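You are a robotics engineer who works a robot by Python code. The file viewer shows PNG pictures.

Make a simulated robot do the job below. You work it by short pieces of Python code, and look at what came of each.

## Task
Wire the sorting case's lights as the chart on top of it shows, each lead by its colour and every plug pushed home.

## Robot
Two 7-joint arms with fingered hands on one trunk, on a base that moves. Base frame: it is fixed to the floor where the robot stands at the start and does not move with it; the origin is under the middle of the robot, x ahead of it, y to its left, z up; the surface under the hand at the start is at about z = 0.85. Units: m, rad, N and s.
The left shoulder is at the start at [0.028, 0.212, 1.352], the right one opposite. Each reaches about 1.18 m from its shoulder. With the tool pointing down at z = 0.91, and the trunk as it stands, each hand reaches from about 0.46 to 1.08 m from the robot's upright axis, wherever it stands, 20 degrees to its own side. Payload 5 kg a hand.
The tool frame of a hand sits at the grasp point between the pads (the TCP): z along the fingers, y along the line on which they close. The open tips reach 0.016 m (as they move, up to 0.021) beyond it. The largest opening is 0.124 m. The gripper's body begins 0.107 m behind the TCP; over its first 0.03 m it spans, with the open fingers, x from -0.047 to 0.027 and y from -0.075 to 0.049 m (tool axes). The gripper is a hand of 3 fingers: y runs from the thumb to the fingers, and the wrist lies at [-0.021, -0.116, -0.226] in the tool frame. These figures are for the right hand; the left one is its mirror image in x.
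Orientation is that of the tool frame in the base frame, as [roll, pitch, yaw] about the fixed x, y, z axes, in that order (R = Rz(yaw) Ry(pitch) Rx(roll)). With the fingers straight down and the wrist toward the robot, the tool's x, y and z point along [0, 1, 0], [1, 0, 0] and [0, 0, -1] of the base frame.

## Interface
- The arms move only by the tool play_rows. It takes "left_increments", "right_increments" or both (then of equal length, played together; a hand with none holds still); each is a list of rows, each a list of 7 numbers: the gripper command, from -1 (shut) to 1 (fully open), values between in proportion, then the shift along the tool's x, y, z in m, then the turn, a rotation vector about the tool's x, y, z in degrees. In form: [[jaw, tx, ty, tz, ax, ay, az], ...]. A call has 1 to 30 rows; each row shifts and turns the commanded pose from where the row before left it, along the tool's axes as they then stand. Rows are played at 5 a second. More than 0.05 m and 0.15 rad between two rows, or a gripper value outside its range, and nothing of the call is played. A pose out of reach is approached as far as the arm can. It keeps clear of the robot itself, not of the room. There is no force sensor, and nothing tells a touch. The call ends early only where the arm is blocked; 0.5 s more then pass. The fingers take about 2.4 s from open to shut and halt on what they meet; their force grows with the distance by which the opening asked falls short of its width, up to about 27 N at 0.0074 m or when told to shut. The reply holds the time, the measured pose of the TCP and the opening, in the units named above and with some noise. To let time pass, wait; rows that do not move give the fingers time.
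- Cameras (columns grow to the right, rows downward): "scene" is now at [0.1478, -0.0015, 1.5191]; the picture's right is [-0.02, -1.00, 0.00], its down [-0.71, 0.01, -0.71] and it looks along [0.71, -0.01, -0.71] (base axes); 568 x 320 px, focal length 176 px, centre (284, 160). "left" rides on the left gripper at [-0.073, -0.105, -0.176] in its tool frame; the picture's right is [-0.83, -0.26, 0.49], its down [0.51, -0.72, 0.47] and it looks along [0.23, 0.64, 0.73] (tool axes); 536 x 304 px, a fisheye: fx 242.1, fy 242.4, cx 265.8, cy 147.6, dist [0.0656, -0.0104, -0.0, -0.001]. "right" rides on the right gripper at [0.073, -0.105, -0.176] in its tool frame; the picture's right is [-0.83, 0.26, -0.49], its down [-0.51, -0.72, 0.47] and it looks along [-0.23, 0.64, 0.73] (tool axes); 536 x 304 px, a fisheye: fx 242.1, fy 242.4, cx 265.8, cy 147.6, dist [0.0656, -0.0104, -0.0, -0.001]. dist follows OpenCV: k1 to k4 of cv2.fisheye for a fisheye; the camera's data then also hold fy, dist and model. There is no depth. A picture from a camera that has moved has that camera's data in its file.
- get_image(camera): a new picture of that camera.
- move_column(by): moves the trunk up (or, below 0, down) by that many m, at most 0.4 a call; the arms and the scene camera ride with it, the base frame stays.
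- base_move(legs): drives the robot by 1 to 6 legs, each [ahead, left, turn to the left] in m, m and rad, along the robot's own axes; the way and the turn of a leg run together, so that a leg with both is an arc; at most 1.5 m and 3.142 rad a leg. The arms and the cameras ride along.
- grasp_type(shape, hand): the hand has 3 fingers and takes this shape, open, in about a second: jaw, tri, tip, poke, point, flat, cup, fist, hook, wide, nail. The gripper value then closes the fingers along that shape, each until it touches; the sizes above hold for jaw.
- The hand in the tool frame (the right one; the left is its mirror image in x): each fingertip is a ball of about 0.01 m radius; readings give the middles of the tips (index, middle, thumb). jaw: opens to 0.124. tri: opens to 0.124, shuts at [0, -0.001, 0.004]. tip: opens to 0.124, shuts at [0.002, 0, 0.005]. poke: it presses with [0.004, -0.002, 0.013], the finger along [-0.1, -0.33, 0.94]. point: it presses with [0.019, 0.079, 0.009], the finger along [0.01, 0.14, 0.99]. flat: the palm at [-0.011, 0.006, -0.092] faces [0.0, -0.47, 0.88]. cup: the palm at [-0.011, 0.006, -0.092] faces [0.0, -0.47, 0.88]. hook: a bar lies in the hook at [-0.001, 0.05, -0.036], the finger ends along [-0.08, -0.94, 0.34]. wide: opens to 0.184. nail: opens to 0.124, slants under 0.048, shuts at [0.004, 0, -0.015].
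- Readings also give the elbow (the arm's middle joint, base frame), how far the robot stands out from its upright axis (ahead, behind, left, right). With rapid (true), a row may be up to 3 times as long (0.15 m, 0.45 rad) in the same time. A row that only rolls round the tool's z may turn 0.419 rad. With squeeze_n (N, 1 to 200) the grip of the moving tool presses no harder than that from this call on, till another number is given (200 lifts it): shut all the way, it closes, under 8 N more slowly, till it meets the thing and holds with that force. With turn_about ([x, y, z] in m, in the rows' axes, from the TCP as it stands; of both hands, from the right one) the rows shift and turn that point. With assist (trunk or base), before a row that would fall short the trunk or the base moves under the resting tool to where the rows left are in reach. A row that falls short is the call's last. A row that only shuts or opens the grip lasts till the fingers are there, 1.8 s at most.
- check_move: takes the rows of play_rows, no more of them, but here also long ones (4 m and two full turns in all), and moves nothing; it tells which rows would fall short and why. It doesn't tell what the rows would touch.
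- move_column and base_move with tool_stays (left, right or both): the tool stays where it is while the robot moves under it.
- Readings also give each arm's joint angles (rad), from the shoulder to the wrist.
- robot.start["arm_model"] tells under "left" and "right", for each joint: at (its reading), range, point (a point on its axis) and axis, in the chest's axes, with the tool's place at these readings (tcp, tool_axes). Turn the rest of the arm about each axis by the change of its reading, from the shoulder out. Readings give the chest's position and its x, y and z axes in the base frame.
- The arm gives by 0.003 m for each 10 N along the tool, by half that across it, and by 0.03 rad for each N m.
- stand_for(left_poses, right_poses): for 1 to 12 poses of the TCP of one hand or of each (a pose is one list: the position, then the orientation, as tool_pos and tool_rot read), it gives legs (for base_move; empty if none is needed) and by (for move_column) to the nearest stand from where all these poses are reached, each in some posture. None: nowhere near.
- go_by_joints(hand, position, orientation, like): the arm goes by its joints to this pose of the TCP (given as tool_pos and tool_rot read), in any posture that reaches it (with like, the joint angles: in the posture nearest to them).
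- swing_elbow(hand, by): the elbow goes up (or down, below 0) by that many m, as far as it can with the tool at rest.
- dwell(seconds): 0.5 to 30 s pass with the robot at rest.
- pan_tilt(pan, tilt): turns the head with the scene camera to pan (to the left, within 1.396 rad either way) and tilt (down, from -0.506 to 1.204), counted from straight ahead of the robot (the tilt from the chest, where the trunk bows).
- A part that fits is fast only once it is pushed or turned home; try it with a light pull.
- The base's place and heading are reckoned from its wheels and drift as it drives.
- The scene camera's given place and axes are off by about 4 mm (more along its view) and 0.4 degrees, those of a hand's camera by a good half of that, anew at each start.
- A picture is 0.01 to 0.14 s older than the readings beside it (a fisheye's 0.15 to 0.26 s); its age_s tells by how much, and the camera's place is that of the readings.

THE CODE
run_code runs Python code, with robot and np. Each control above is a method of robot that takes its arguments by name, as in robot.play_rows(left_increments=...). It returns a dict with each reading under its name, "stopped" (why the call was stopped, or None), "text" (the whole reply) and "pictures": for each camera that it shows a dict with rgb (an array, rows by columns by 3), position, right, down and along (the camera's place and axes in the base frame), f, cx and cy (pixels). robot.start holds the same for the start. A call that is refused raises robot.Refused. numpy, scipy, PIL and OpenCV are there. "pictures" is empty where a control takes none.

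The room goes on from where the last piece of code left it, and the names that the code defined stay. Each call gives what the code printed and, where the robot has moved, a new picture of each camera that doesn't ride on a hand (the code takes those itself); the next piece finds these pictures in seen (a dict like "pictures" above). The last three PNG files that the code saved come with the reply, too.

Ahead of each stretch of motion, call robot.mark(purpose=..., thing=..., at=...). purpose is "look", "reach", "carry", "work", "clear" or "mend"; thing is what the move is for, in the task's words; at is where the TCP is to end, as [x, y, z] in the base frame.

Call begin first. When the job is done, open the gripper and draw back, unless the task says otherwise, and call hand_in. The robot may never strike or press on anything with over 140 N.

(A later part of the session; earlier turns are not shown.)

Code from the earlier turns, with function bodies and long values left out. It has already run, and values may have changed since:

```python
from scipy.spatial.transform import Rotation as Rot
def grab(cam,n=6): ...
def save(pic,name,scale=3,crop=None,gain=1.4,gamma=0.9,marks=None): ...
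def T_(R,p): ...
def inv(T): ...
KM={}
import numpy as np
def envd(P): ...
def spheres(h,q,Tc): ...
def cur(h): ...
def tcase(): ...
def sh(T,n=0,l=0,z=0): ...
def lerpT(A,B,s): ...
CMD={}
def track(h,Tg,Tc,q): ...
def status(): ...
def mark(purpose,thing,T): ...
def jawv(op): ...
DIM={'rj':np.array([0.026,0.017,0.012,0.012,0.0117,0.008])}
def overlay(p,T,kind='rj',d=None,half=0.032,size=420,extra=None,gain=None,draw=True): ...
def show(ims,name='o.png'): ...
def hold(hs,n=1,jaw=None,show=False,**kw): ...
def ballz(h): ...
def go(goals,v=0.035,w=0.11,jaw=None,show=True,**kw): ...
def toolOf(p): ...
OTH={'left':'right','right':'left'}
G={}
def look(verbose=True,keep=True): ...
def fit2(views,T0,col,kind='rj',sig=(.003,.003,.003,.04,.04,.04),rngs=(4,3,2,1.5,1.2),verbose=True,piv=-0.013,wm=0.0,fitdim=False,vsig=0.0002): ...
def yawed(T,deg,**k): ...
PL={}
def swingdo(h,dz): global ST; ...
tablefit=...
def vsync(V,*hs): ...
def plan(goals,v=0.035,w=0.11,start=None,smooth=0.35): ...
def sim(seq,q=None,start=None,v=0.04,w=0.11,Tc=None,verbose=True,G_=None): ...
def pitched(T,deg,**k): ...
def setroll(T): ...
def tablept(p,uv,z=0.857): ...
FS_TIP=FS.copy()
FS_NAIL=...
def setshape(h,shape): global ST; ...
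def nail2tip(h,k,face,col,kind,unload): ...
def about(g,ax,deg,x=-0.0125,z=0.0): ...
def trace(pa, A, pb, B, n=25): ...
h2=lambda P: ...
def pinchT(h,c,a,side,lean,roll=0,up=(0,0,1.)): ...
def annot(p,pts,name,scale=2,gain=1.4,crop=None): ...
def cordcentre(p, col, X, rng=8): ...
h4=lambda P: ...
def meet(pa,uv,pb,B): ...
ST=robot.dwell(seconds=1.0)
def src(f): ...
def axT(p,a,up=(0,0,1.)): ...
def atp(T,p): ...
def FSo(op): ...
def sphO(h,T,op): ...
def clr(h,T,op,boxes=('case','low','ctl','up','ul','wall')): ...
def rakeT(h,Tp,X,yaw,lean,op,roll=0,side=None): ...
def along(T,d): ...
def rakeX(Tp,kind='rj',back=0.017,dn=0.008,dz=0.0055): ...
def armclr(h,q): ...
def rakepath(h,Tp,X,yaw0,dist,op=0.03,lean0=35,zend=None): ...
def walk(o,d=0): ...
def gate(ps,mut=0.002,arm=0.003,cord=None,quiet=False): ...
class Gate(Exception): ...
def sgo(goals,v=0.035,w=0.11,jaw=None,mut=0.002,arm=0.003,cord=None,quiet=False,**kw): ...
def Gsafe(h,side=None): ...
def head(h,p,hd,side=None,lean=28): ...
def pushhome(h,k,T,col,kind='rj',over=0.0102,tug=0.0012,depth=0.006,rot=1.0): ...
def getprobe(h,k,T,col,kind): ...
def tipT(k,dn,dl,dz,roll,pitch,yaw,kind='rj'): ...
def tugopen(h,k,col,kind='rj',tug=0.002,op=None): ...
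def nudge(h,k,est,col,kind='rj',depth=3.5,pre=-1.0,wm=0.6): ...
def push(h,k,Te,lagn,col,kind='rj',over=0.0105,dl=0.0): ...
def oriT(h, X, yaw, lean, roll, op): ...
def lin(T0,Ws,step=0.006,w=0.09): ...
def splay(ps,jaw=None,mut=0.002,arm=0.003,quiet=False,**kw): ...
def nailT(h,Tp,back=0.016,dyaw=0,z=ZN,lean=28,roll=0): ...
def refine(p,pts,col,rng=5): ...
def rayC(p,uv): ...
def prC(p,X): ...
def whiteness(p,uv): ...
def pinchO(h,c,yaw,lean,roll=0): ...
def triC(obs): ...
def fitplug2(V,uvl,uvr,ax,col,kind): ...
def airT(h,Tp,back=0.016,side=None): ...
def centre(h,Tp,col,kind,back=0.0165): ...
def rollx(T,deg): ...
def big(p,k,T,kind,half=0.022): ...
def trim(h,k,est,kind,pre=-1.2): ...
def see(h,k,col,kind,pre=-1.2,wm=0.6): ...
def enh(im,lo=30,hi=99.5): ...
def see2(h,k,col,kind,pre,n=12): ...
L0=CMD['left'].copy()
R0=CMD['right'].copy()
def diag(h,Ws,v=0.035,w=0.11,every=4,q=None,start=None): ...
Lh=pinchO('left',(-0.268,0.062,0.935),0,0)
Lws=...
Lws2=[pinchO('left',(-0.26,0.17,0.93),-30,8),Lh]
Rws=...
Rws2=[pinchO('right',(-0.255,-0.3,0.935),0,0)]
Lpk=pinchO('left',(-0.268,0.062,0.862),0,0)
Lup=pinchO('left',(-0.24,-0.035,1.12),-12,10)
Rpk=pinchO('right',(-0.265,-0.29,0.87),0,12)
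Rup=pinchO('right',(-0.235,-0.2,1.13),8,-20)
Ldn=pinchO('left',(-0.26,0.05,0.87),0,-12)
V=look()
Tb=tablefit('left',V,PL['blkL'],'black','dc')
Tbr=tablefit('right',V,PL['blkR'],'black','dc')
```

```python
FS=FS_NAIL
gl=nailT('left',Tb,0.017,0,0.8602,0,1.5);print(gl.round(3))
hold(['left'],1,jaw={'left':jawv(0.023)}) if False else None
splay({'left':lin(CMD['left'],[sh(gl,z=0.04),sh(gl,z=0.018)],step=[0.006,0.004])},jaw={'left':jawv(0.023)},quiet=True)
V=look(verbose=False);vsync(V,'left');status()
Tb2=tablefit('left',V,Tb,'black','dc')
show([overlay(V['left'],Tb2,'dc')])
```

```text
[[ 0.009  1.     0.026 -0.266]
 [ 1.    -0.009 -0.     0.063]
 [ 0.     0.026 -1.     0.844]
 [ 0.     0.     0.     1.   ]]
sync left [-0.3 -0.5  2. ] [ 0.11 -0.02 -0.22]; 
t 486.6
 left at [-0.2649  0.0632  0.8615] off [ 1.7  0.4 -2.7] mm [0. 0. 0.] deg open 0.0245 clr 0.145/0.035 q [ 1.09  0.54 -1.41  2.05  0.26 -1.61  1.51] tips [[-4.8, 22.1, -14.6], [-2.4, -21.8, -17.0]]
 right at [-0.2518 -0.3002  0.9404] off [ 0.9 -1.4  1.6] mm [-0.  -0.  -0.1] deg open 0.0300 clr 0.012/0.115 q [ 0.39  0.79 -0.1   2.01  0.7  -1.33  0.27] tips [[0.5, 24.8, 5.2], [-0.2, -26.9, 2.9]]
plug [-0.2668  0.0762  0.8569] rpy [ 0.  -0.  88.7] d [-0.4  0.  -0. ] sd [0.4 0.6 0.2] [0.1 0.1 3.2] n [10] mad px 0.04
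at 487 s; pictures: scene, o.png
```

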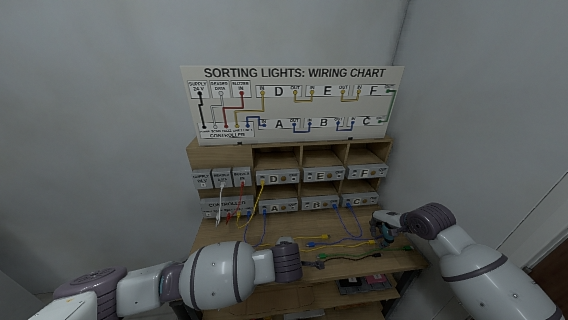

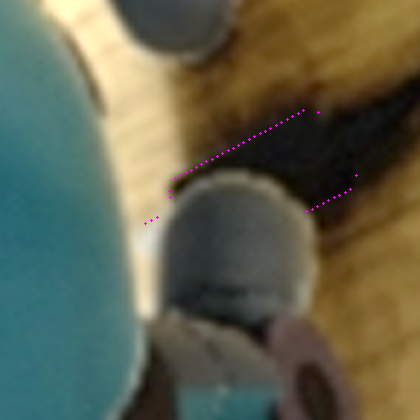

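```python
CMD['left']=sh(CMD['left'],z=-0.0013)
z0=cur('left')[2,3]-CMD['left'][2,3]
splay({'left':lin(CMD['left'],[sh(gl,z=0.007),gl],step=[0.006,0.003])},quiet=True)
print('pressed mm',round((cur('left')[2,3]-CMD['left'][2,3]-z0)*1000,1),ballz('left'))
hold(['left'],1,jaw={'left':-1},squeeze_n=6)
print('pressed mm',round((cur('left')[2,3]-CMD['left'][2,3]-z0)*1000,1),ballz('left'));status()
V=look(verbose=False)
gq=fit2([V['left']],Tb,'black','dc',sig=(0.002,0.002,0.001,0.05,0.05,0.1),rngs=(3,2,1.5,1.2));G['left']=inv(toolOf(V['left']))@gq;print(G['left'].round(3))
show([overlay(V['left'],gq,'dc',half=0.035),overlay(V['left'],gq,'dc',half=0.035,draw=False)])
```

```text
pressed mm 1.8 [0.8597 0.8611]
pressed mm -0.1 [0.8594 0.8601]
t 488.8
 left at [-0.2653  0.0625  0.8427] off [ 1.1 -0.8 -1.5] mm [ 0.1 -0.1 -0. ] deg open 0.0189 clr 0.132/0.018 q [ 1.08  0.54 -1.43  2.02  0.24 -1.58  1.52] tips [[-5.3, 17.3, -16.3], [-3.0, -16.9, -17.8]]
 right at [-0.2518 -0.3002  0.9405] off [ 0.9 -1.4  1.7] mm [-0.  -0.  -0.1] deg open 0.0300 clr 0.012/0.115 q [ 0.39  0.79 -0.1   2.01  0.7  -1.33  0.27] tips [[0.5, 24.8, 5.2], [-0.2, -26.9, 2.9]]
plug [-0.2669  0.0743  0.8567] rpy [-0.4 -0.2 91.1] d [-2.3 -0.5 -0.2] sd [0.5 0.8 0.9] [2.8 2.6 2.5] n [11] mad px 0.04 
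[[ 1.    -0.026 -0.005  0.011]
 [-0.025 -1.     0.017  0.   ]
 [-0.006 -0.017 -1.    -0.013]
 [ 0.     0.     0.     1.   ]]
at 489 s; pictures: scene, o.png
```

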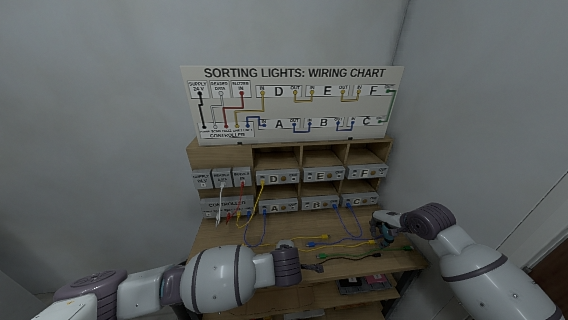

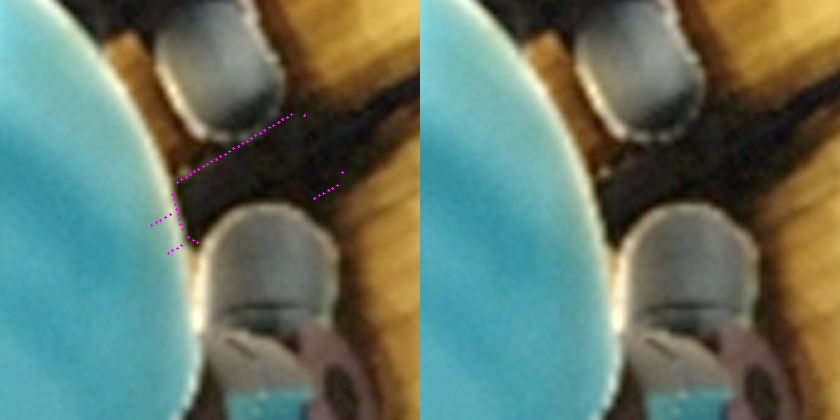

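```python
go({'left':[sh(CMD['left'],z=0.001)]},v=0.002,show=False,squeeze_n=8)
hold(['left'],3)
print(ballz('left'));status()
V=look(verbose=False)
gq=fit2([V['left']],Tb,'black','dc',sig=(0.002,0.002,0.001,0.05,0.05,0.1),rngs=(3,2,1.5,1.2));G['left']=inv(toolOf(V['left']))@gq;print(G['left'].round(3))
show([overlay(V['left'],gq,'dc',half=0.035),overlay(V['left'],gq,'dc',half=0.035,draw=False)])
```

```text
[0.8598 0.8614]
t 490.2
 left at [-0.2647  0.0634  0.8448] off [ 1.7  0.  -0.4] mm [ 0.1 -0.1 -0. ] deg open 0.0096 clr 0.132/0.019 q [ 1.08  0.54 -1.43  2.02  0.24 -1.58  1.52] tips [[-5.0, 13.7, -14.7], [-2.8, -14.0, -16.9]]
 right at [-0.2519 -0.3003  0.9404] off [ 0.8 -1.5  1.6] mm [-0.  -0.  -0.1] deg open 0.0300 clr 0.012/0.114 q [ 0.39  0.79 -0.1   2.01  0.7  -1.33  0.27] tips [[0.5, 24.8, 5.2], [-0.2, -26.9, 2.9]]
plug [-0.2657  0.0747  0.8571] rpy [-0.7 -1.  89.3] d [-1.9 -1.2 -0. ] sd [0.5 0.8 0.9] [2.7 2.5 2.2] n [15] mad px 0.06 
[[ 1.     0.005 -0.018  0.011]
 [ 0.005 -1.     0.013  0.001]
 [-0.018 -0.013 -1.    -0.013]
 [ 0.     0.     0.     1.   ]]
at 490 s; pictures: scene, o.png
```

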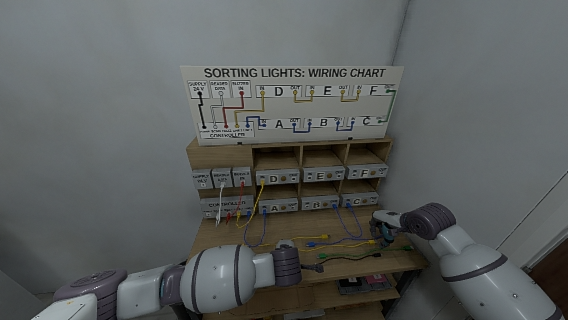

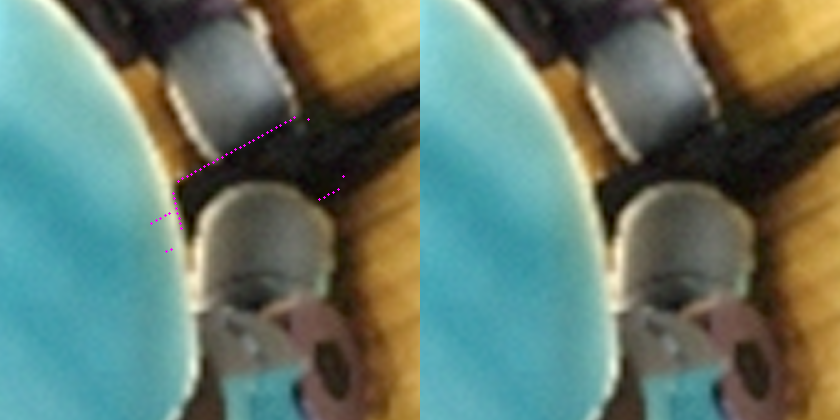

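```python
L0=CMD['left'].copy()
Lw=[pinchO('left',(-0.266,0.057,0.886),0,0,1.5),pinchO('left',(-0.262,0.04,0.95),-3,4,1.5)]
mark('carry','the black lead',pinchO('left',(-0.25,-0.1,1.137),-12,12))
splay({'left':lin(L0,Lw,step=[0.007,0.014])},quiet=False)
V=look(verbose=False,keep=False);status()
gq=fit2([V['left']],toolOf(V['left'])@G['left'],'black','dc',sig=(0.002,0.002,0.002,0.05,0.2,0.1),rngs=(3,2,1.5,1.2));print((inv(toolOf(V['left']))@gq).round(3))
show([overlay(V['left'],gq,'dc',half=0.035),overlay(V['left'],gq,'dc',half=0.035,draw=False)])
Lw=[pinchO('left',(-0.258,0.005,1.02),-7,8),pinchO('left',(-0.253,-0.045,1.085),-12,10),pinchO('left',(-0.25,-0.10,1.137),-16,10)]
gate(plan({'left':Lw},0.022,0.1))
```

```text
rows 10 {'left': [0.133, 0.019, 0.253, 0.0]} mut 0.142 cord {'left': 0.095} OK
t 492.5
 left at [-0.2609  0.046   0.934 ] off [ 0.2  1.2 -0.3] mm [-0.2 -0.2 -0.1] deg open 0.0092 clr 0.188/0.109 q [ 1.19  0.48 -1.38  2.09  0.35 -1.75  1.43] tips [[-5.0, 13.7, -14.7], [-2.8, -14.0, -16.9]]
 right at [-0.2518 -0.3002  0.9402] off [ 0.9 -1.4  1.4] mm [ 0.1 -0.  -0.1] deg open 0.0300 clr 0.013/0.115 q [ 0.39  0.79 -0.1   2.01  0.7  -1.33  0.27] tips [[0.5, 24.8, 5.2], [-0.2, -26.9, 2.9]]
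plug [-0.2607  0.0568  0.9462] rpy [ -1.4 -10.1  86.6] d [ 0.3  0.  -0.2] sd [0.8 1.  1.5] [2.7 4.4 2.8] n [23] mad px 0.07 
[[ 0.994  0.014 -0.112  0.011]
 [ 0.014 -1.     0.004  0.001]
 [-0.112 -0.005 -0.994 -0.014]
 [ 0.     0.     0.     1.   ]]
rows 16 {'left': [0.187, 0.108, 0.083, 0.0]} mut 0.099 cord {'left': 0.148} OK
at 492 s; pictures: scene, o.png
```

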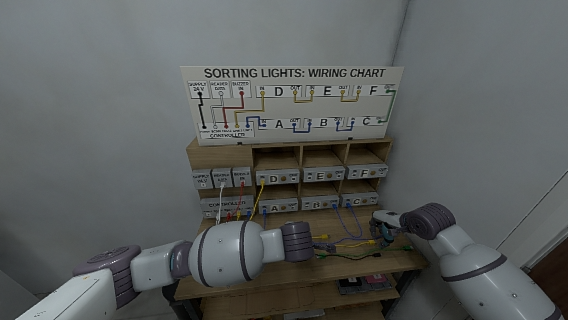

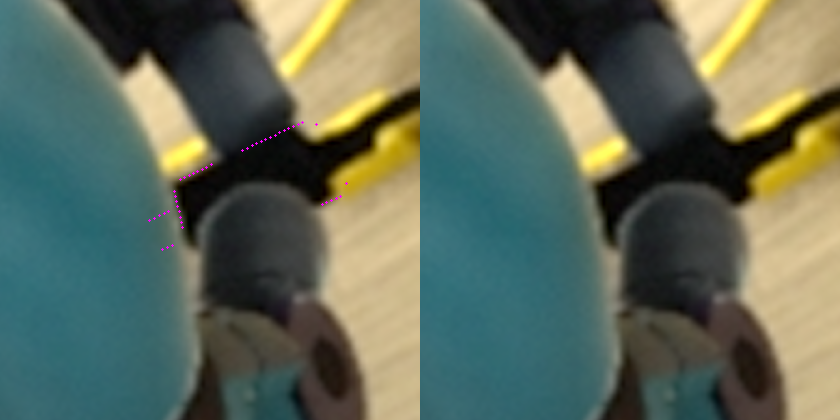

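```python
sgo({'left':Lw},v=0.022,w=0.1,quiet=True)
robot.dwell(seconds=0.5)
V=look(verbose=False);status()
gq=fit2([V['left']],toolOf(V['left'])@G['left'],'black','dc',sig=(0.002,0.002,0.002,0.05,0.3,0.1),rngs=(3,2,1.5,1.2));print((inv(toolOf(V['left']))@gq).round(3))
show([overlay(V['left'],gq,'dc',half=0.035),overlay(V['left'],gq,'dc',half=0.035,draw=False)])
save(V['left'],'l.png',scale=2);save(V['right'],'r.png',scale=2)
```

```text
t 495.9
 left at [-0.2478 -0.0925  1.1217] off [ 0.1  1.3 -0.2] mm [-0.2 -0.3  0.2] deg open 0.0092 clr 0.257/0.208 q [ 1.67  0.2  -1.45  1.91  0.8  -1.78  1.35] tips [[-5.0, 13.7, -14.7], [-2.8, -14.0, -16.9]]
 right at [-0.2516 -0.3001  0.9405] off [ 1.  -1.2  1.7] mm [-0.  -0.  -0.1] deg open 0.0300 clr 0.013/0.116 q [ 0.39  0.79 -0.1   2.01  0.7  -1.33  0.27] tips [[0.5, 24.8, 5.2], [-0.2, -26.9, 2.9]]
plug [-0.2431 -0.0839  1.1335] rpy [ 0.3  0.8 64. ] d [ 0.8 -0.  -0.5] sd [0.7 1.  1.5] [2.5 2.3 1.1] n [22] mad px 0.08 
[[ 0.969  0.17   0.181  0.011]
 [ 0.171 -0.985  0.012  0.003]
 [ 0.18   0.019 -0.983 -0.01 ]
 [ 0.     0.     0.     1.   ]]
at 496 s; pictures: scene, o.png, l.png, r.png
```

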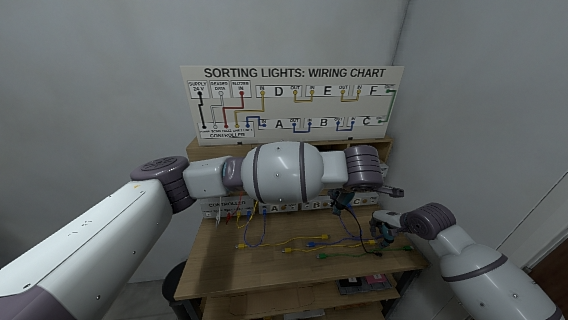

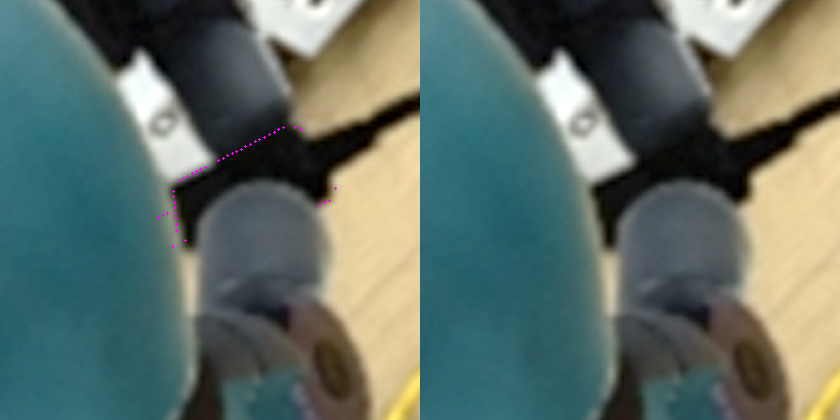

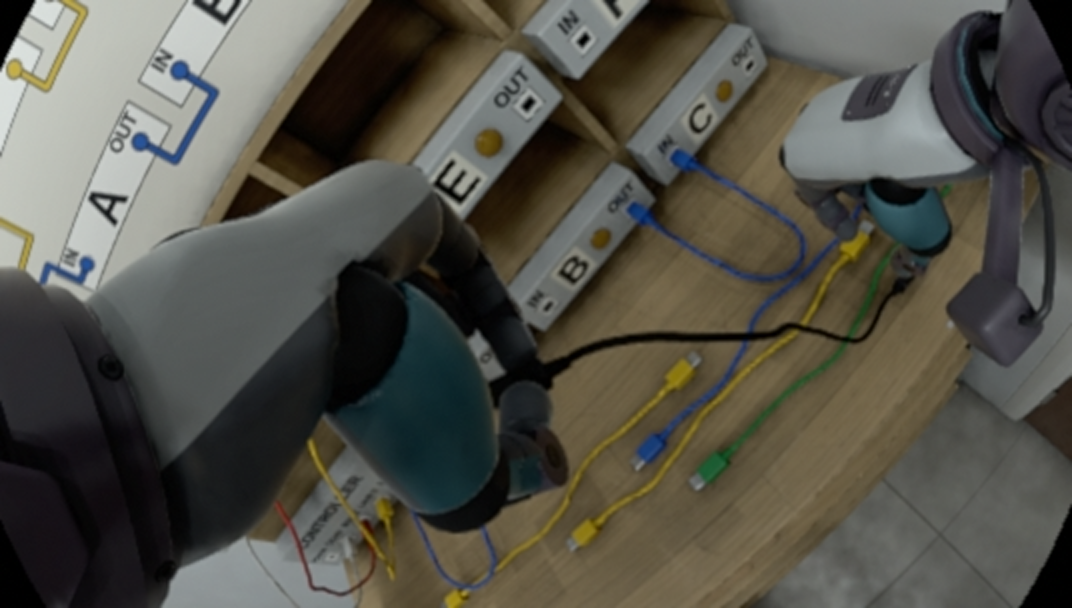

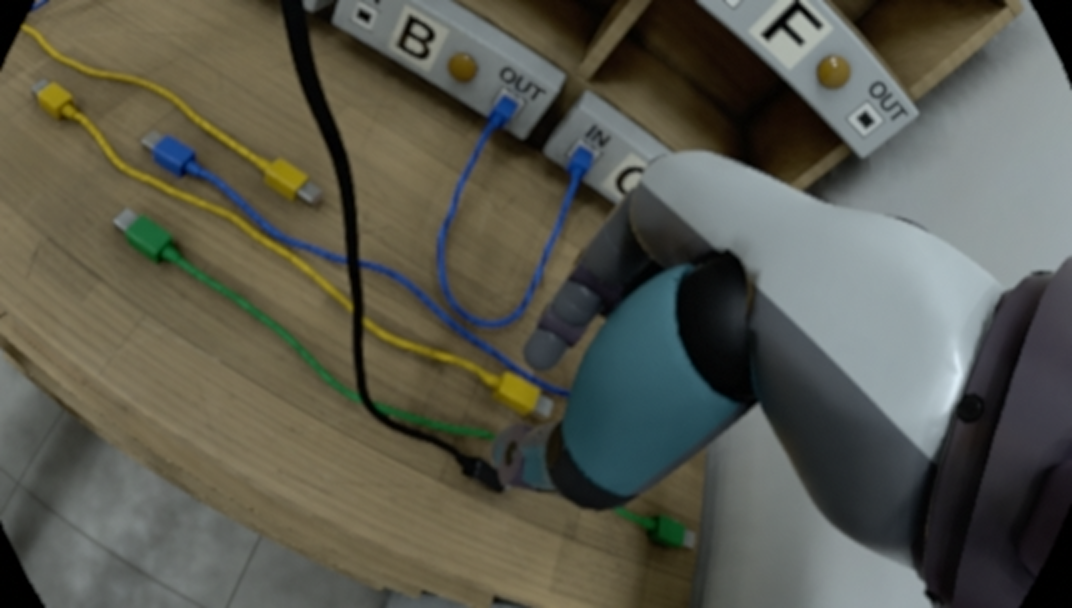

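```python
sc=grab('scene')
Tq=fit2([V['right'],V['left']],pitched(sh(Tbr,z=0.001),0),'black','dc',sig=(0.003,0.003,0.002,0.1,0.3,0.1),rngs=(4,3,2,1.5,1.2))
show([overlay(V['right'],Tq,'dc'),overlay(V['left'],Tq,'dc')])
Lq=pinchO('left',(-0.25,-0.135,1.18),-20,10)
gate(plan({'left':[Lq]},0.015,0.1))
```

```text
plug [-0.2673 -0.3229  0.8606] rpy [ 17.7  -7.3 -90.8] d [-1.3 -0.3  1. ] sd [0.8 0.5 1.6] [ 1.4 12.5  2.4] n [33, 21] mad px 0.29 
rows 7 {'left': [0.255, 0.208, 0.223, 0.0]} mut 0.098 cord {'left': 0.232} OK
at 496 s; pictures: o.png
```

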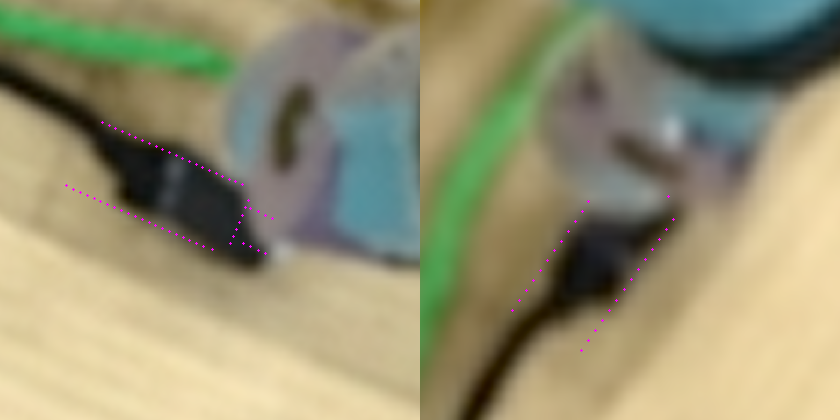

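```python
Lq=pinchO('left',(-0.25,-0.125,1.178),-20,10)
Rq=pinchO('right',(-0.267,-0.322,0.915),0,12)
mark('reach','the black lead',Rq)
sgo({'left':[Lq],'right':[Rq]},v=0.015,w=0.1)
robot.dwell(seconds=0.5)
V=look(verbose=False);vsync(V,'right');status()
X=T_(np.eye(3),(-0.267,-0.31,0.868))
show([overlay(V['right'],X,'dc',draw=False,half=0.04),overlay(V['left'],X,'dc',draw=False,half=0.04)]);save(V['right'],'r.png',scale=2)
```

```text
rows 6 {'left': [0.255, 0.208, 0.223, 0.0], 'right': [0.006, 0.093, 0.5, 0.0]} mut 0.100 cord {'left': 0.232, 'right': 0.098} OK
sync right [-0.9 -1.1  0.8] [ 0.32 -0.07 -0.15]; 
t 497.8
 left at [-0.2469 -0.1175  1.1639] off [0.6 1.5 1. ] mm [-0.1  0.  -0.4] deg open 0.0092 clr 0.254/0.225 q [ 1.77  0.17 -1.46  1.86  0.9  -1.73  1.31] tips [[-5.0, 13.7, -14.7], [-4.2, -13.8, -17.0]]
 right at [-0.2662 -0.3258  0.9195] off [ 0.7 -0.8 -0.5] mm [0.1 0.  0. ] deg open 0.0300 clr 0.005/0.094 q [ 0.3   0.79  0.04  1.91  0.95 -1.23  0.18] tips [[0.5, 24.8, 5.2], [-0.2, -26.9, 2.9]]
at 498 s; pictures: scene, o.png, r.png
```

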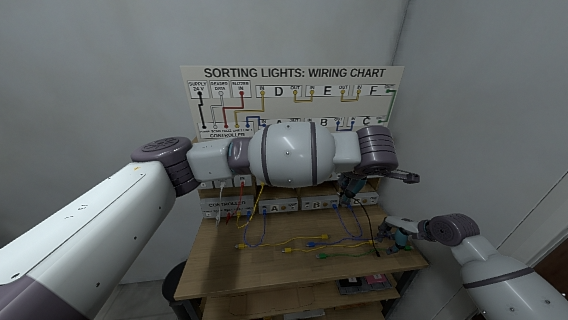

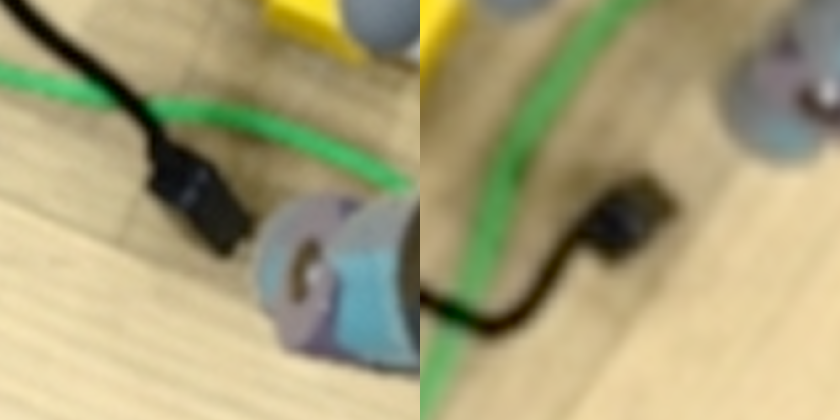

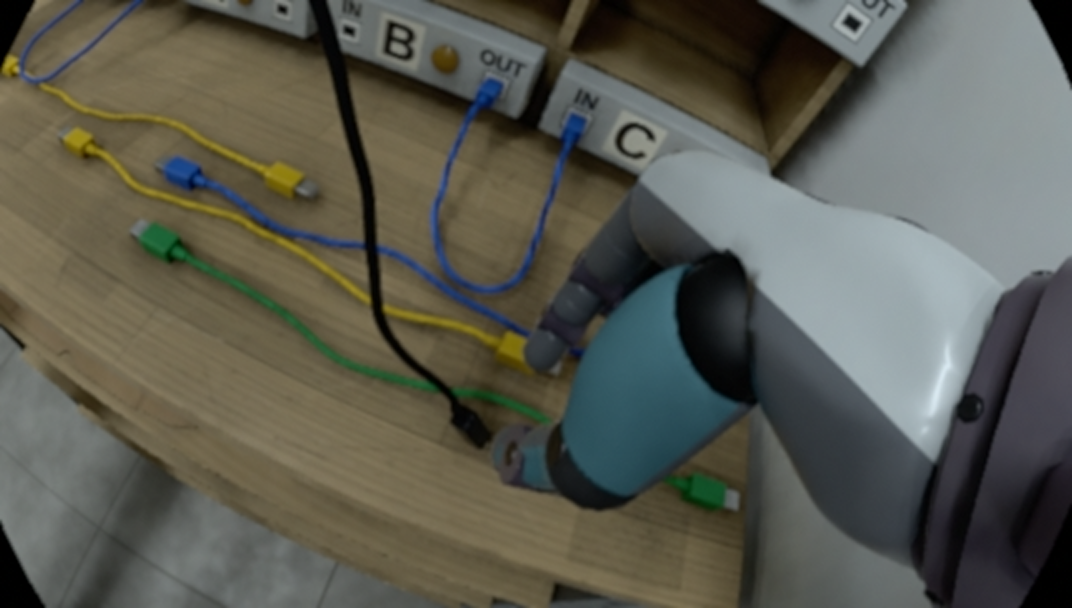

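```python
sc=grab('scene')
best=None
for tl in (30,42,54):
    ax=np.array([0,-np.cos(np.radians(tl)),-np.sin(np.radians(tl))])
    m=triC([(V['right'],(470/2,424/2)),(V['left'],prC(V['left'],[-0.267,-0.307,0.868])[0])])
    Tq=fit2([V['right'],V['left']],axT(m+ax*0.0137,ax),'black','dc',sig=(0.003,0.003,0.003,0.15,0.15,0.1),rngs=(4,3,2,1.5,1.2))
    if tl==42:best=Tq
Tq=best
show([overlay(V['right'],Tq,'dc'),overlay(V['left'],Tq,'dc'),overlay(sc,Tq,'dc')])
FS=FS_TIP
Tg=airT('right',Tq,0.017);print(Tg.round(3))
sim([{'right':[along(Tg,0.02),Tg]}]);sim([{'swing':('right',-0.04)},{'right':[along(Tg,0.02),Tg]}]);
```

```text
plug [-0.2699 -0.3156  0.8559] rpy [ 22.3  54.9 -86.8] d [-1.7 -3.8  2.6] sd [1.  0.6 1.4] [1.7 2.  0.9] n [46, 22] mad px 0.19 
plug [-0.2699 -0.315   0.8562] rpy [ 24.2  57.7 -84.2] d [-2.7 -4.   2.8] sd [1.3 0.6 1.1] [1.7 1.8 0.8] n [42, 20] mad px 0.16 
plug [-0.2697 -0.3149  0.8559] rpy [ 24.8  58.6 -83.1] d [-3.  -4.   2.3] sd [1.5 0.7 0.9] [1.7 1.5 0.8] n [40, 19] mad px 0.15 
[[ 0.107  0.942  0.317 -0.271]
 [ 0.849 -0.253  0.464 -0.309]
 [ 0.517  0.219 -0.827  0.874]
 [ 0.     0.     0.     1.   ]]
 n 7 r arm 0.004 hand 0.033 lim 0.59 err 0.000 elb [-0.88 -0.32  0.95]| mut 0.181 (0, 10, 8) 
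 n 7 r arm 0.007 hand 0.033 lim 0.59 err 0.000 elb [-0.86 -0.27  0.92]| mut 0.179 (0, 10, 8)
at 498 s; pictures: o.png
```

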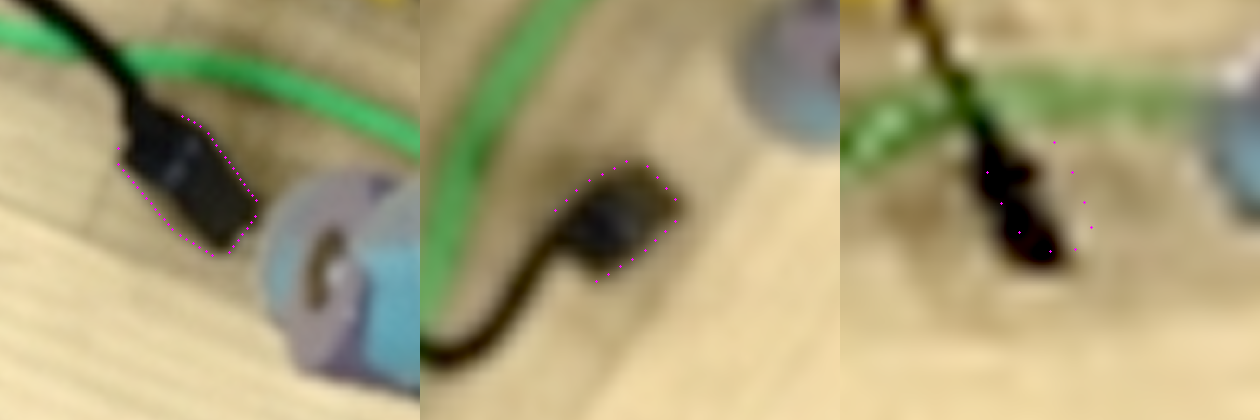

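```python
def sphclr(h):
    _,P,r_=spheres(h,np.array(ST[h+'_joint angles']),tcase());return ((envd(P)-r_)[:10]*1000).round(0)
print(sphclr('right'))
Lq=sh(CMD['left'],l=0.045,z=0.002,n=-0.004)
Rq=pinchO('right',(-0.267,-0.285,0.9),0,16)
sgo({'left':[Lq],'right':[Rq]},v=0.012,w=0.1)
robot.dwell(seconds=0.5)
V=look(verbose=True);vsync(V,'right');status();print(sphclr('right'))
X=T_(np.eye(3),(-0.267,-0.275,0.868))
show([overlay(V['right'],X,'dc',draw=False,half=0.04),overlay(V['left'],X,'dc',draw=False,half=0.04)])
```

```text
[232. 134.  13.  31.   8.   5.  38.  23. 101.  75.]
rows 7 {'left': [0.254, 0.225, 0.27, 0.0], 'right': [0.004, 0.078, 0.589, 0.0]} mut 0.180 cord {'left': 0.264, 'right': 0.065} OK
left Cout Eout Fin E Eo C Fi | dropped  [ 0.6  0.5 -0.2 -0.3  0.4  0.5] e 0.5
right Bin cAout cAout cFout cFout cFout Bo Bi Ci Co | dropped  [-0.3 -0.5  0.   0.1 -0.  -0.2] e 0.8
sync right [ 1.6  0.2 -0.5] [-0.31  0.01  0.25]; 
t 500.1
 left at [-0.2515 -0.0718  1.1641] off [-0.1  2.2 -0.8] mm [-0.2 -0.1 -0.3] deg open 0.0092 clr 0.255/0.229 q [ 1.76  0.26 -1.45  1.96  0.9  -1.74  1.32] tips [[-5.0, 13.7, -14.7], [-4.2, -13.8, -17.0]]
 right at [-0.2648 -0.287   0.9027] off [-0.4 -0.  -0.9] mm [-0.   0.1  0. ] deg open 0.0300 clr 0.026/0.077 q [ 0.28  0.74  0.02  1.92  0.94 -1.2   0.21] tips [[0.5, 24.8, 5.2], [-0.2, -26.9, 2.9]]
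[238. 145.  31.  50.  28.  26.  60.  45. 123. 100.]
at 501 s; pictures: scene, o.png
```

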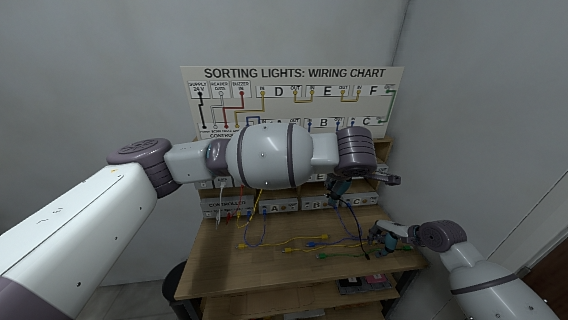

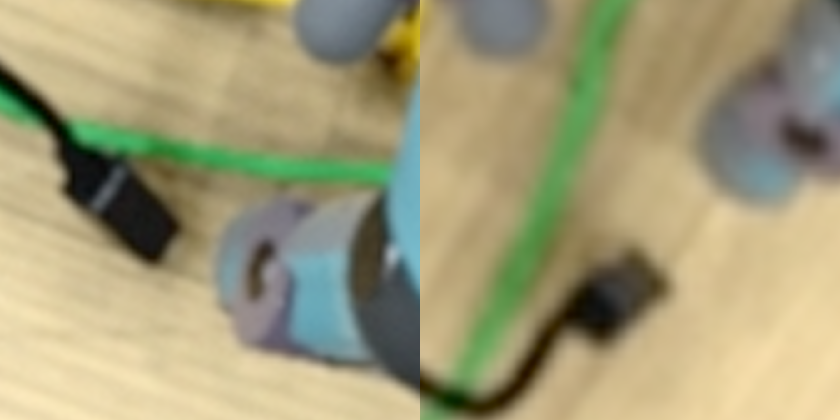

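```python
def lowest(T,kind):
    d=DIM[kind];pts=[[d[3],sy*d[4]*0.35,sz*d[5]*0.35] for sy in(-1,1) for sz in(-1,1)]+[[x,sy*d[1]*0.46,sz*d[2]*0.46] for x in(0,-d[0]) for sy in(-1,1) for sz in(-1,1)]
    return (np.array(pts)@T[:3,:3].T+T[:3,3])[:,2].min()
def standfit(h,V,uv,hd,col,kind,tilts=(30,42,54),rolls=(0,),both=True):
    o_,d_=rayC(V[h],np.array(uv));res=[]
    for tl in tilts:
      for ro in rolls:
        ax=np.array([np.cos(np.radians(hd))*np.cos(np.radians(tl)),np.sin(np.radians(hd))*np.cos(np.radians(tl)),-np.sin(np.radians(tl))])
        T=rollx(axT(o_+d_*0.22+ax*DIM[kind][0]/2,ax),ro)
        for it in range(4):
            c=(T@np.array([-0.0137,0,0,1]))[:3];dd=(c-o_)/np.linalg.norm(c-o_)
            T[:3,3]+=dd*(0.8514-lowest(T,kind))/dd[2]
            if it<3:T=fit2([V[h]]+([V[OTH[h]]] if both else []),T,col,kind,sig=(0.002,0.002,0.002,0.15,0.12,0.1),rngs=(3,2,1.5) if it==0 else (1.5,1.2),verbose=(it==2))
        res.append(T)
    return res
uv=prC(V['right'],[-0.267,-0.275,0.868])[0]
uv=uv+np.array([128-210,212-210])/420*0.08/0.21*242*1.05;print(uv)
res=standfit('right',V,uv,-90,'black','dc')
show([overlay(V['right'],t,'dc',half=0.028,size=380) for t in res]+[overlay(V['left'],res[1],'dc',half=0.028,size=380)])
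for t in res:print(t[:3,3].round(4))
```

```text
[227.09637838 211.18935581]
plug [-0.2775 -0.2657  0.8604] rpy [ 32.5  60.6 -77.3] d [ 0.7  0.1 -0.3] sd [1.1 0.2 0.7] [1.3 1.4 0.5] n [49, 18] mad px 0.14 
plug [-0.2776 -0.2656  0.8607] rpy [ 33.   60.8 -77. ] d [ 0.7  0.1 -0.4] sd [1.1 0.2 0.7] [1.2 1.4 0.5] n [50, 18] mad px 0.13 
plug [-0.2776 -0.2656  0.8606] rpy [ 32.4  60.7 -77.5] d [ 0.7  0.1 -0.5] sd [1.1 0.2 0.7] [1.2 1.4 0.5] n [50, 18] mad px 0.15 
[-0.2779 -0.2657  0.8614]
[-0.2779 -0.2657  0.8614]
[-0.278  -0.2657  0.8614]
at 501 s; pictures: o.png
```

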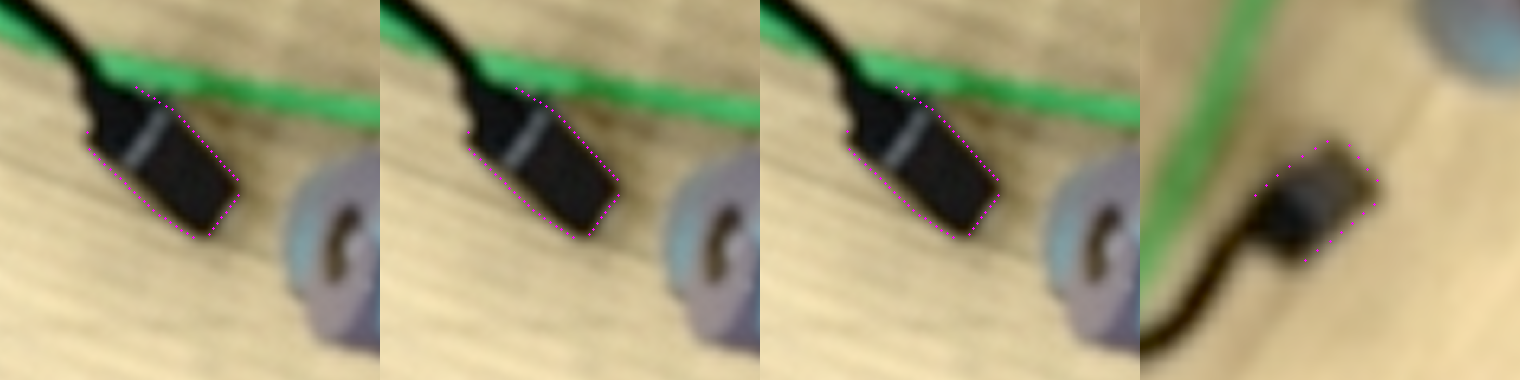

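```python
Tq=res[1]
Tg=airT('right',rollx(Tq,-4),0.017);print(Tg.round(3))
sgo({'right':[along(Tg,0.022),Tg]},v=0.01,w=0.08,jaw={'right':jawv(0.027)})
Tq2,V,e=centre('right',Tq,'black','dc',0.017);print(lowest(Tq2,'dc'));status()
```

```text
[[ 0.045  0.947  0.318 -0.28 ]
 [ 0.82  -0.216  0.529 -0.261]
 [ 0.57   0.237 -0.787  0.879]
 [ 0.     0.     0.     1.   ]]
rows 12 {'right': [0.026, 0.037, 0.549, 0.0]} mut 0.203 cord {'right': 0.064} OK
sync right [-0.5 -0.8  1.3] [ 0.28 -0.06 -0.18]; 
plug [-0.2771 -0.2656  0.8597] rpy [ 34.4  60.  -75.5] d [ 1.5  0.  -1.1] sd [0.6 0.3 0.4] [2.2 1.1 0.9] n [18, 31] mad px 0.12 
off pinch (tool mm) [-0.8  0.   3.3] plug frame [ 2.3 -0.2 -2.5]
0.8497406808505187
t 503.1
 left at [-0.2514 -0.0719  1.164 ] off [ 0.1  2.1 -0.9] mm [-0.2 -0.1 -0.3] deg open 0.0085 clr 0.255/0.229 q [ 1.76  0.26 -1.45  1.96  0.9  -1.74  1.32] tips [[-5.0, 13.7, -14.7], [-2.3, -13.7, -17.2]]
 right at [-0.2799 -0.2618  0.8812] off [0.8 0.  0.4] mm [-0. -0. -0.] deg open 0.0274 clr 0.044/0.038 q [ 0.04  0.54  0.21  1.94  1.09 -0.86  0.12] tips [[1.9, 22.9, 5.3], [0.2, -24.2, 2.5]]
at 503 s; pictures: scene, o.png
```

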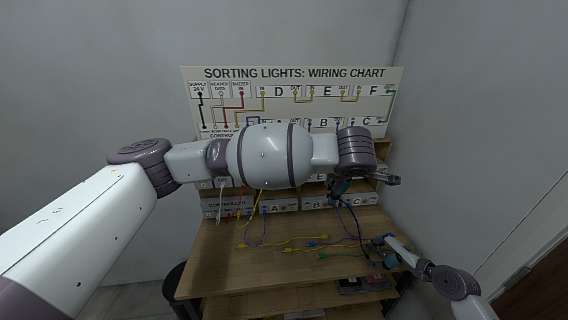

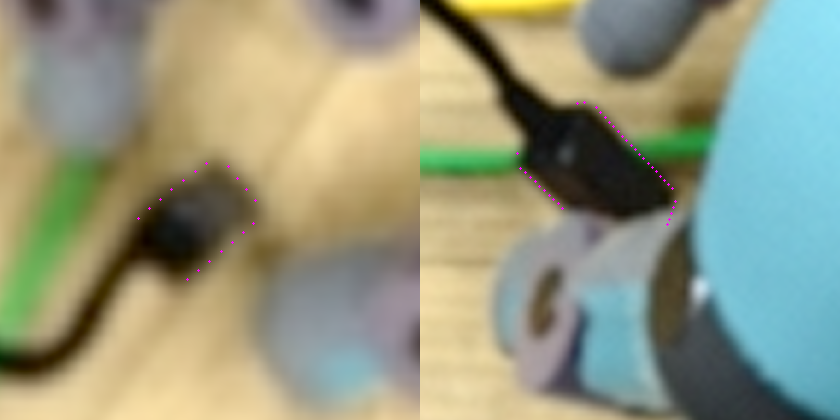

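```python
go({'right':[along(CMD['right'],-0.0018)]},v=0.003,show=False)
hold(['right'],1,jaw={'right':-1},squeeze_n=16)
V=look(verbose=False);status()
Tq3=fit2([V['left'],V['right']],sh(Tq2,z=0.0012,n=-0.0005),'black','dc',sig=(0.0015,0.0015,0.0015,0.1,0.06,0.06),rngs=(3,2,1.5,1.2))
G['right']=inv(toolOf(V['right']))@Tq3;print(G['right'].round(3))
show([overlay(V['left'],Tq3,'dc'),overlay(V['right'],Tq3,'dc')])
R0=CMD['right'].copy();L0=CMD['left'].copy()
Rws=[atp(lerpT(R0,pinchO('right',(0,0,0),0,0),0.4),(-0.275,-0.262,0.92)),pinchO('right',(-0.262,-0.25,1.03),6,-5),pinchO('right',(-0.245,-0.185,1.16),12,-12)]
Lws=[pinchO('left',(-0.255,-0.03,1.14),-18,5),pinchO('left',(-0.262,0.04,1.02),-8,-10),pinchO('left',(-0.265,0.035,0.878),0,-38)]
sim([{'left':Lws,'right':Rws}],v=0.025);FS=FS_NAIL;gate(plan({'left':Lws,'right':Rws},0.025,0.1))
```

```text
t 505.0
 left at [-0.2514 -0.0719  1.1639] off [ 0.1  2.1 -1. ] mm [-0.2 -0.1 -0.3] deg open 0.0085 clr 0.255/0.229 q [ 1.76  0.26 -1.45  1.96  0.9  -1.74  1.32] tips [[-5.0, 13.7, -14.7], [-2.3, -13.7, -17.2]]
 right at [-0.2802 -0.2613  0.879 ] off [ 0.  -0.5 -0.3] mm [-0.1  0.1  0. ] deg open 0.0083 clr 0.045/0.037 q [ 0.04  0.54  0.21  1.94  1.09 -0.85  0.12] tips [[2.9, 12.5, 4.2], [-0.1, -15.0, 3.4]]
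plug [-0.2773 -0.2658  0.8594] rpy [ 26.3  57.3 -78.7] d [ 1.5 -0.1 -1.3] sd [0.7 0.6 0.5] [3.6 1.7 2.8] n [9, 10] mad px 0.07 
[[-0.909  0.021 -0.417 -0.016]
 [ 0.014  1.     0.018  0.   ]
 [ 0.417  0.011 -0.909  0.014]
 [ 0.     0.     0.     1.   ]]
 n 19 l arm 0.101 hand 0.030 lim 0.27 err 0.000 elb [-0.47  0.61  1.09]| r arm -0.001 hand 0.037 lim 0.18 err 0.000 elb [-0.61 -0.41  1.09]| mut 0.134 (10, 10, 10) 
rows 20 {'left': [0.101, 0.03, 0.269, 0.0], 'right': [-0.001, 0.037, 0.178, 0.0]} mut 0.134 cord {'left': 0.092, 'right': 0.076} GATE
at 505 s; pictures: scene, o.png
```

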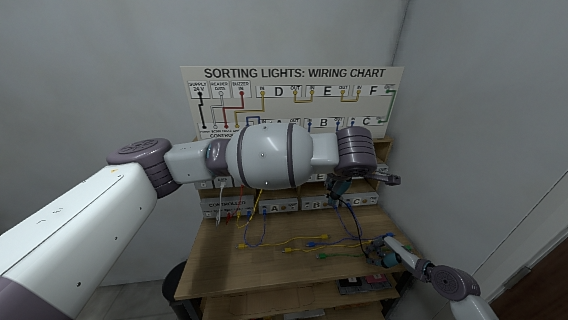

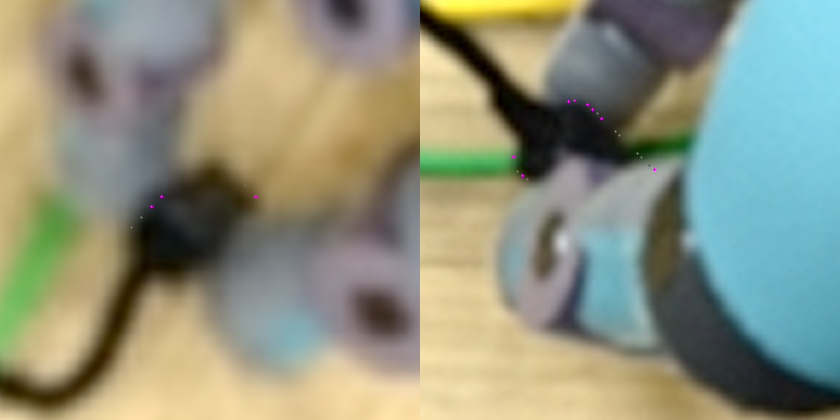

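```python
def chord(ps):
    return np.array([np.linalg.norm((a@G['left'])[:3,3]-(b@G['right'])[:3,3]) for a,b in zip(ps['left'],ps['right'])]).round(3)
Rws=[atp(lerpT(R0,pinchO('right',(0,0,0),0,0),0.4),(-0.275,-0.255,0.925)),pinchO('right',(-0.265,-0.16,1.04),10,-5),pinchO('right',(-0.255,0.0,1.13),22,-10),pinchO('right',(-0.25,0.095,1.162),25,-14)]
Lws=[pinchO('left',(-0.255,-0.035,1.15),-18,5),pinchO('left',(-0.258,0.13,1.07),-12,-8),pinchO('left',(-0.255,0.255,0.95),-5,-22),pinchO('left',(-0.25,0.27,0.874),0,-30)]
ps=plan({'left':Lws,'right':Rws},0.028,0.1);gate(ps);print(chord(ps));sim([{'left':Lws,'right':Rws}],v=0.028);
```

```text
rows 27 {'left': [0.111, 0.028, 0.211, 0.0], 'right': [0.032, 0.037, 0.0, 0.0]} mut 0.147 cord {'left': 0.054, 'right': 0.076} OK
[0.378 0.377 0.373 0.366 0.358 0.348 0.338 0.327 0.319 0.314 0.313 0.314 0.319 0.318 0.313 0.311 0.311 0.315 0.322 0.331 0.336 0.338 0.342 0.347 0.352 0.355 0.356]
 n 26 l arm 0.111 hand 0.028 lim 0.21 err 0.000 elb [-0.57  0.76  1.2 ]| r arm 0.032 hand 0.037 lim 0.00 err 0.000 elb [-0.46 -0.22  1.08]| mut 0.147 (11, 10, 10)
at 505 s; pictures: none, as the robot has not moved
```

```python
import inspect as _insp
print(status() if 'status' in globals() else None)
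```

```text
t 505.0
 left at [-0.2514 -0.0719  1.1639] off [ 0.1  2.1 -1. ] mm [-0.2 -0.1 -0.3] deg open 0.0085 clr 0.255/0.229 q [ 1.76  0.26 -1.45  1.96  0.9  -1.74  1.32] tips [[-5.0, 13.7, -14.7], [-2.3, -13.7, -17.2]]
 right at [-0.2802 -0.2613  0.879 ] off [ 0.  -0.5 -0.3] mm [-0.1  0.1  0. ] deg open 0.0083 clr 0.045/0.037 q [ 0.04  0.54  0.21  1.94  1.09 -0.85  0.12] tips [[2.9, 12.5, 4.2], [-0.1, -15.0, 3.4]]
None
at 505 s; pictures: none, as the robot has not moved
```

```python
V=look()
print(type(V),list(V.keys()))
for nm,Ws in (('L',Lws),('R',Rws)):
    for T in Ws: print(nm,T[:3,3].round(3),Rot.from_matrix(T[:3,:3]).as_euler('xyz',degrees=True).round(0))
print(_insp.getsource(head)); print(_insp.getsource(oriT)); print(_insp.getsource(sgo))
for h in ('left','right'):
    P=CMD[h]@G[h]; print(h,'plug',P[:3,3].round(4),'axis',P[:3,0].round(2),'up',P[:3,2].round(2)); print(G[h].round(4))
save(V['left'],'l.png',2);save(V['right'],'r.png',2)
try: save(V['scene'],'s.png',2)
except Exception as e: print(e)
```

```text
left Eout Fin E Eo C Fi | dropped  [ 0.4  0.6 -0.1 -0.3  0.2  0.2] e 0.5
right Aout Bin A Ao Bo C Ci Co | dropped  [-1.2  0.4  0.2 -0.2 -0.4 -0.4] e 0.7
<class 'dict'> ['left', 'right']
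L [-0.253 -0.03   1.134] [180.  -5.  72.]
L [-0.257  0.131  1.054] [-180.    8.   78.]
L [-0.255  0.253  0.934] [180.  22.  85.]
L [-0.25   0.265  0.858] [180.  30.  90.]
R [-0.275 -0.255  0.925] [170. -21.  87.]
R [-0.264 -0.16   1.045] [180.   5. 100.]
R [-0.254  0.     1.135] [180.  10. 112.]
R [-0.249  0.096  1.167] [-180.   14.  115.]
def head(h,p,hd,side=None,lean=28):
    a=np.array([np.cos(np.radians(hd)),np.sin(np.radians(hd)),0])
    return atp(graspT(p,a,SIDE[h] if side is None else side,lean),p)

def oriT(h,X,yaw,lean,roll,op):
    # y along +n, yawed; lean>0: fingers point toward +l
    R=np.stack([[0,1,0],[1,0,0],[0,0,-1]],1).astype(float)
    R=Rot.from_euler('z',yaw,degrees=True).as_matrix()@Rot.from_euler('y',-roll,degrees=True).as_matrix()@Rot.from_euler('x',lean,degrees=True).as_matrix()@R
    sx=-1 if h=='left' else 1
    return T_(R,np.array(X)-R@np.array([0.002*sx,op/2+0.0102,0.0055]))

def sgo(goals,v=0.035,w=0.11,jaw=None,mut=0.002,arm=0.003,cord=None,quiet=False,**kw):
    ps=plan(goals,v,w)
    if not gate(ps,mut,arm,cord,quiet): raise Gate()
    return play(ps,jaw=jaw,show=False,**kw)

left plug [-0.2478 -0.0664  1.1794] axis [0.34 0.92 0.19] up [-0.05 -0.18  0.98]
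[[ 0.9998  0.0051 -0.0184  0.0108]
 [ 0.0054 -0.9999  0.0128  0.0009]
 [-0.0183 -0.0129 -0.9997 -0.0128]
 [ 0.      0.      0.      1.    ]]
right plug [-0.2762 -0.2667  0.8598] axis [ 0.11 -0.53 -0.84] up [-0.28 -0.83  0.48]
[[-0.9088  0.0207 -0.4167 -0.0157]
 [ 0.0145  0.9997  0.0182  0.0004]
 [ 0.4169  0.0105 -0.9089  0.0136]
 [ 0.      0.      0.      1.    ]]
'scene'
at 505 s; pictures: l.png, r.png
```

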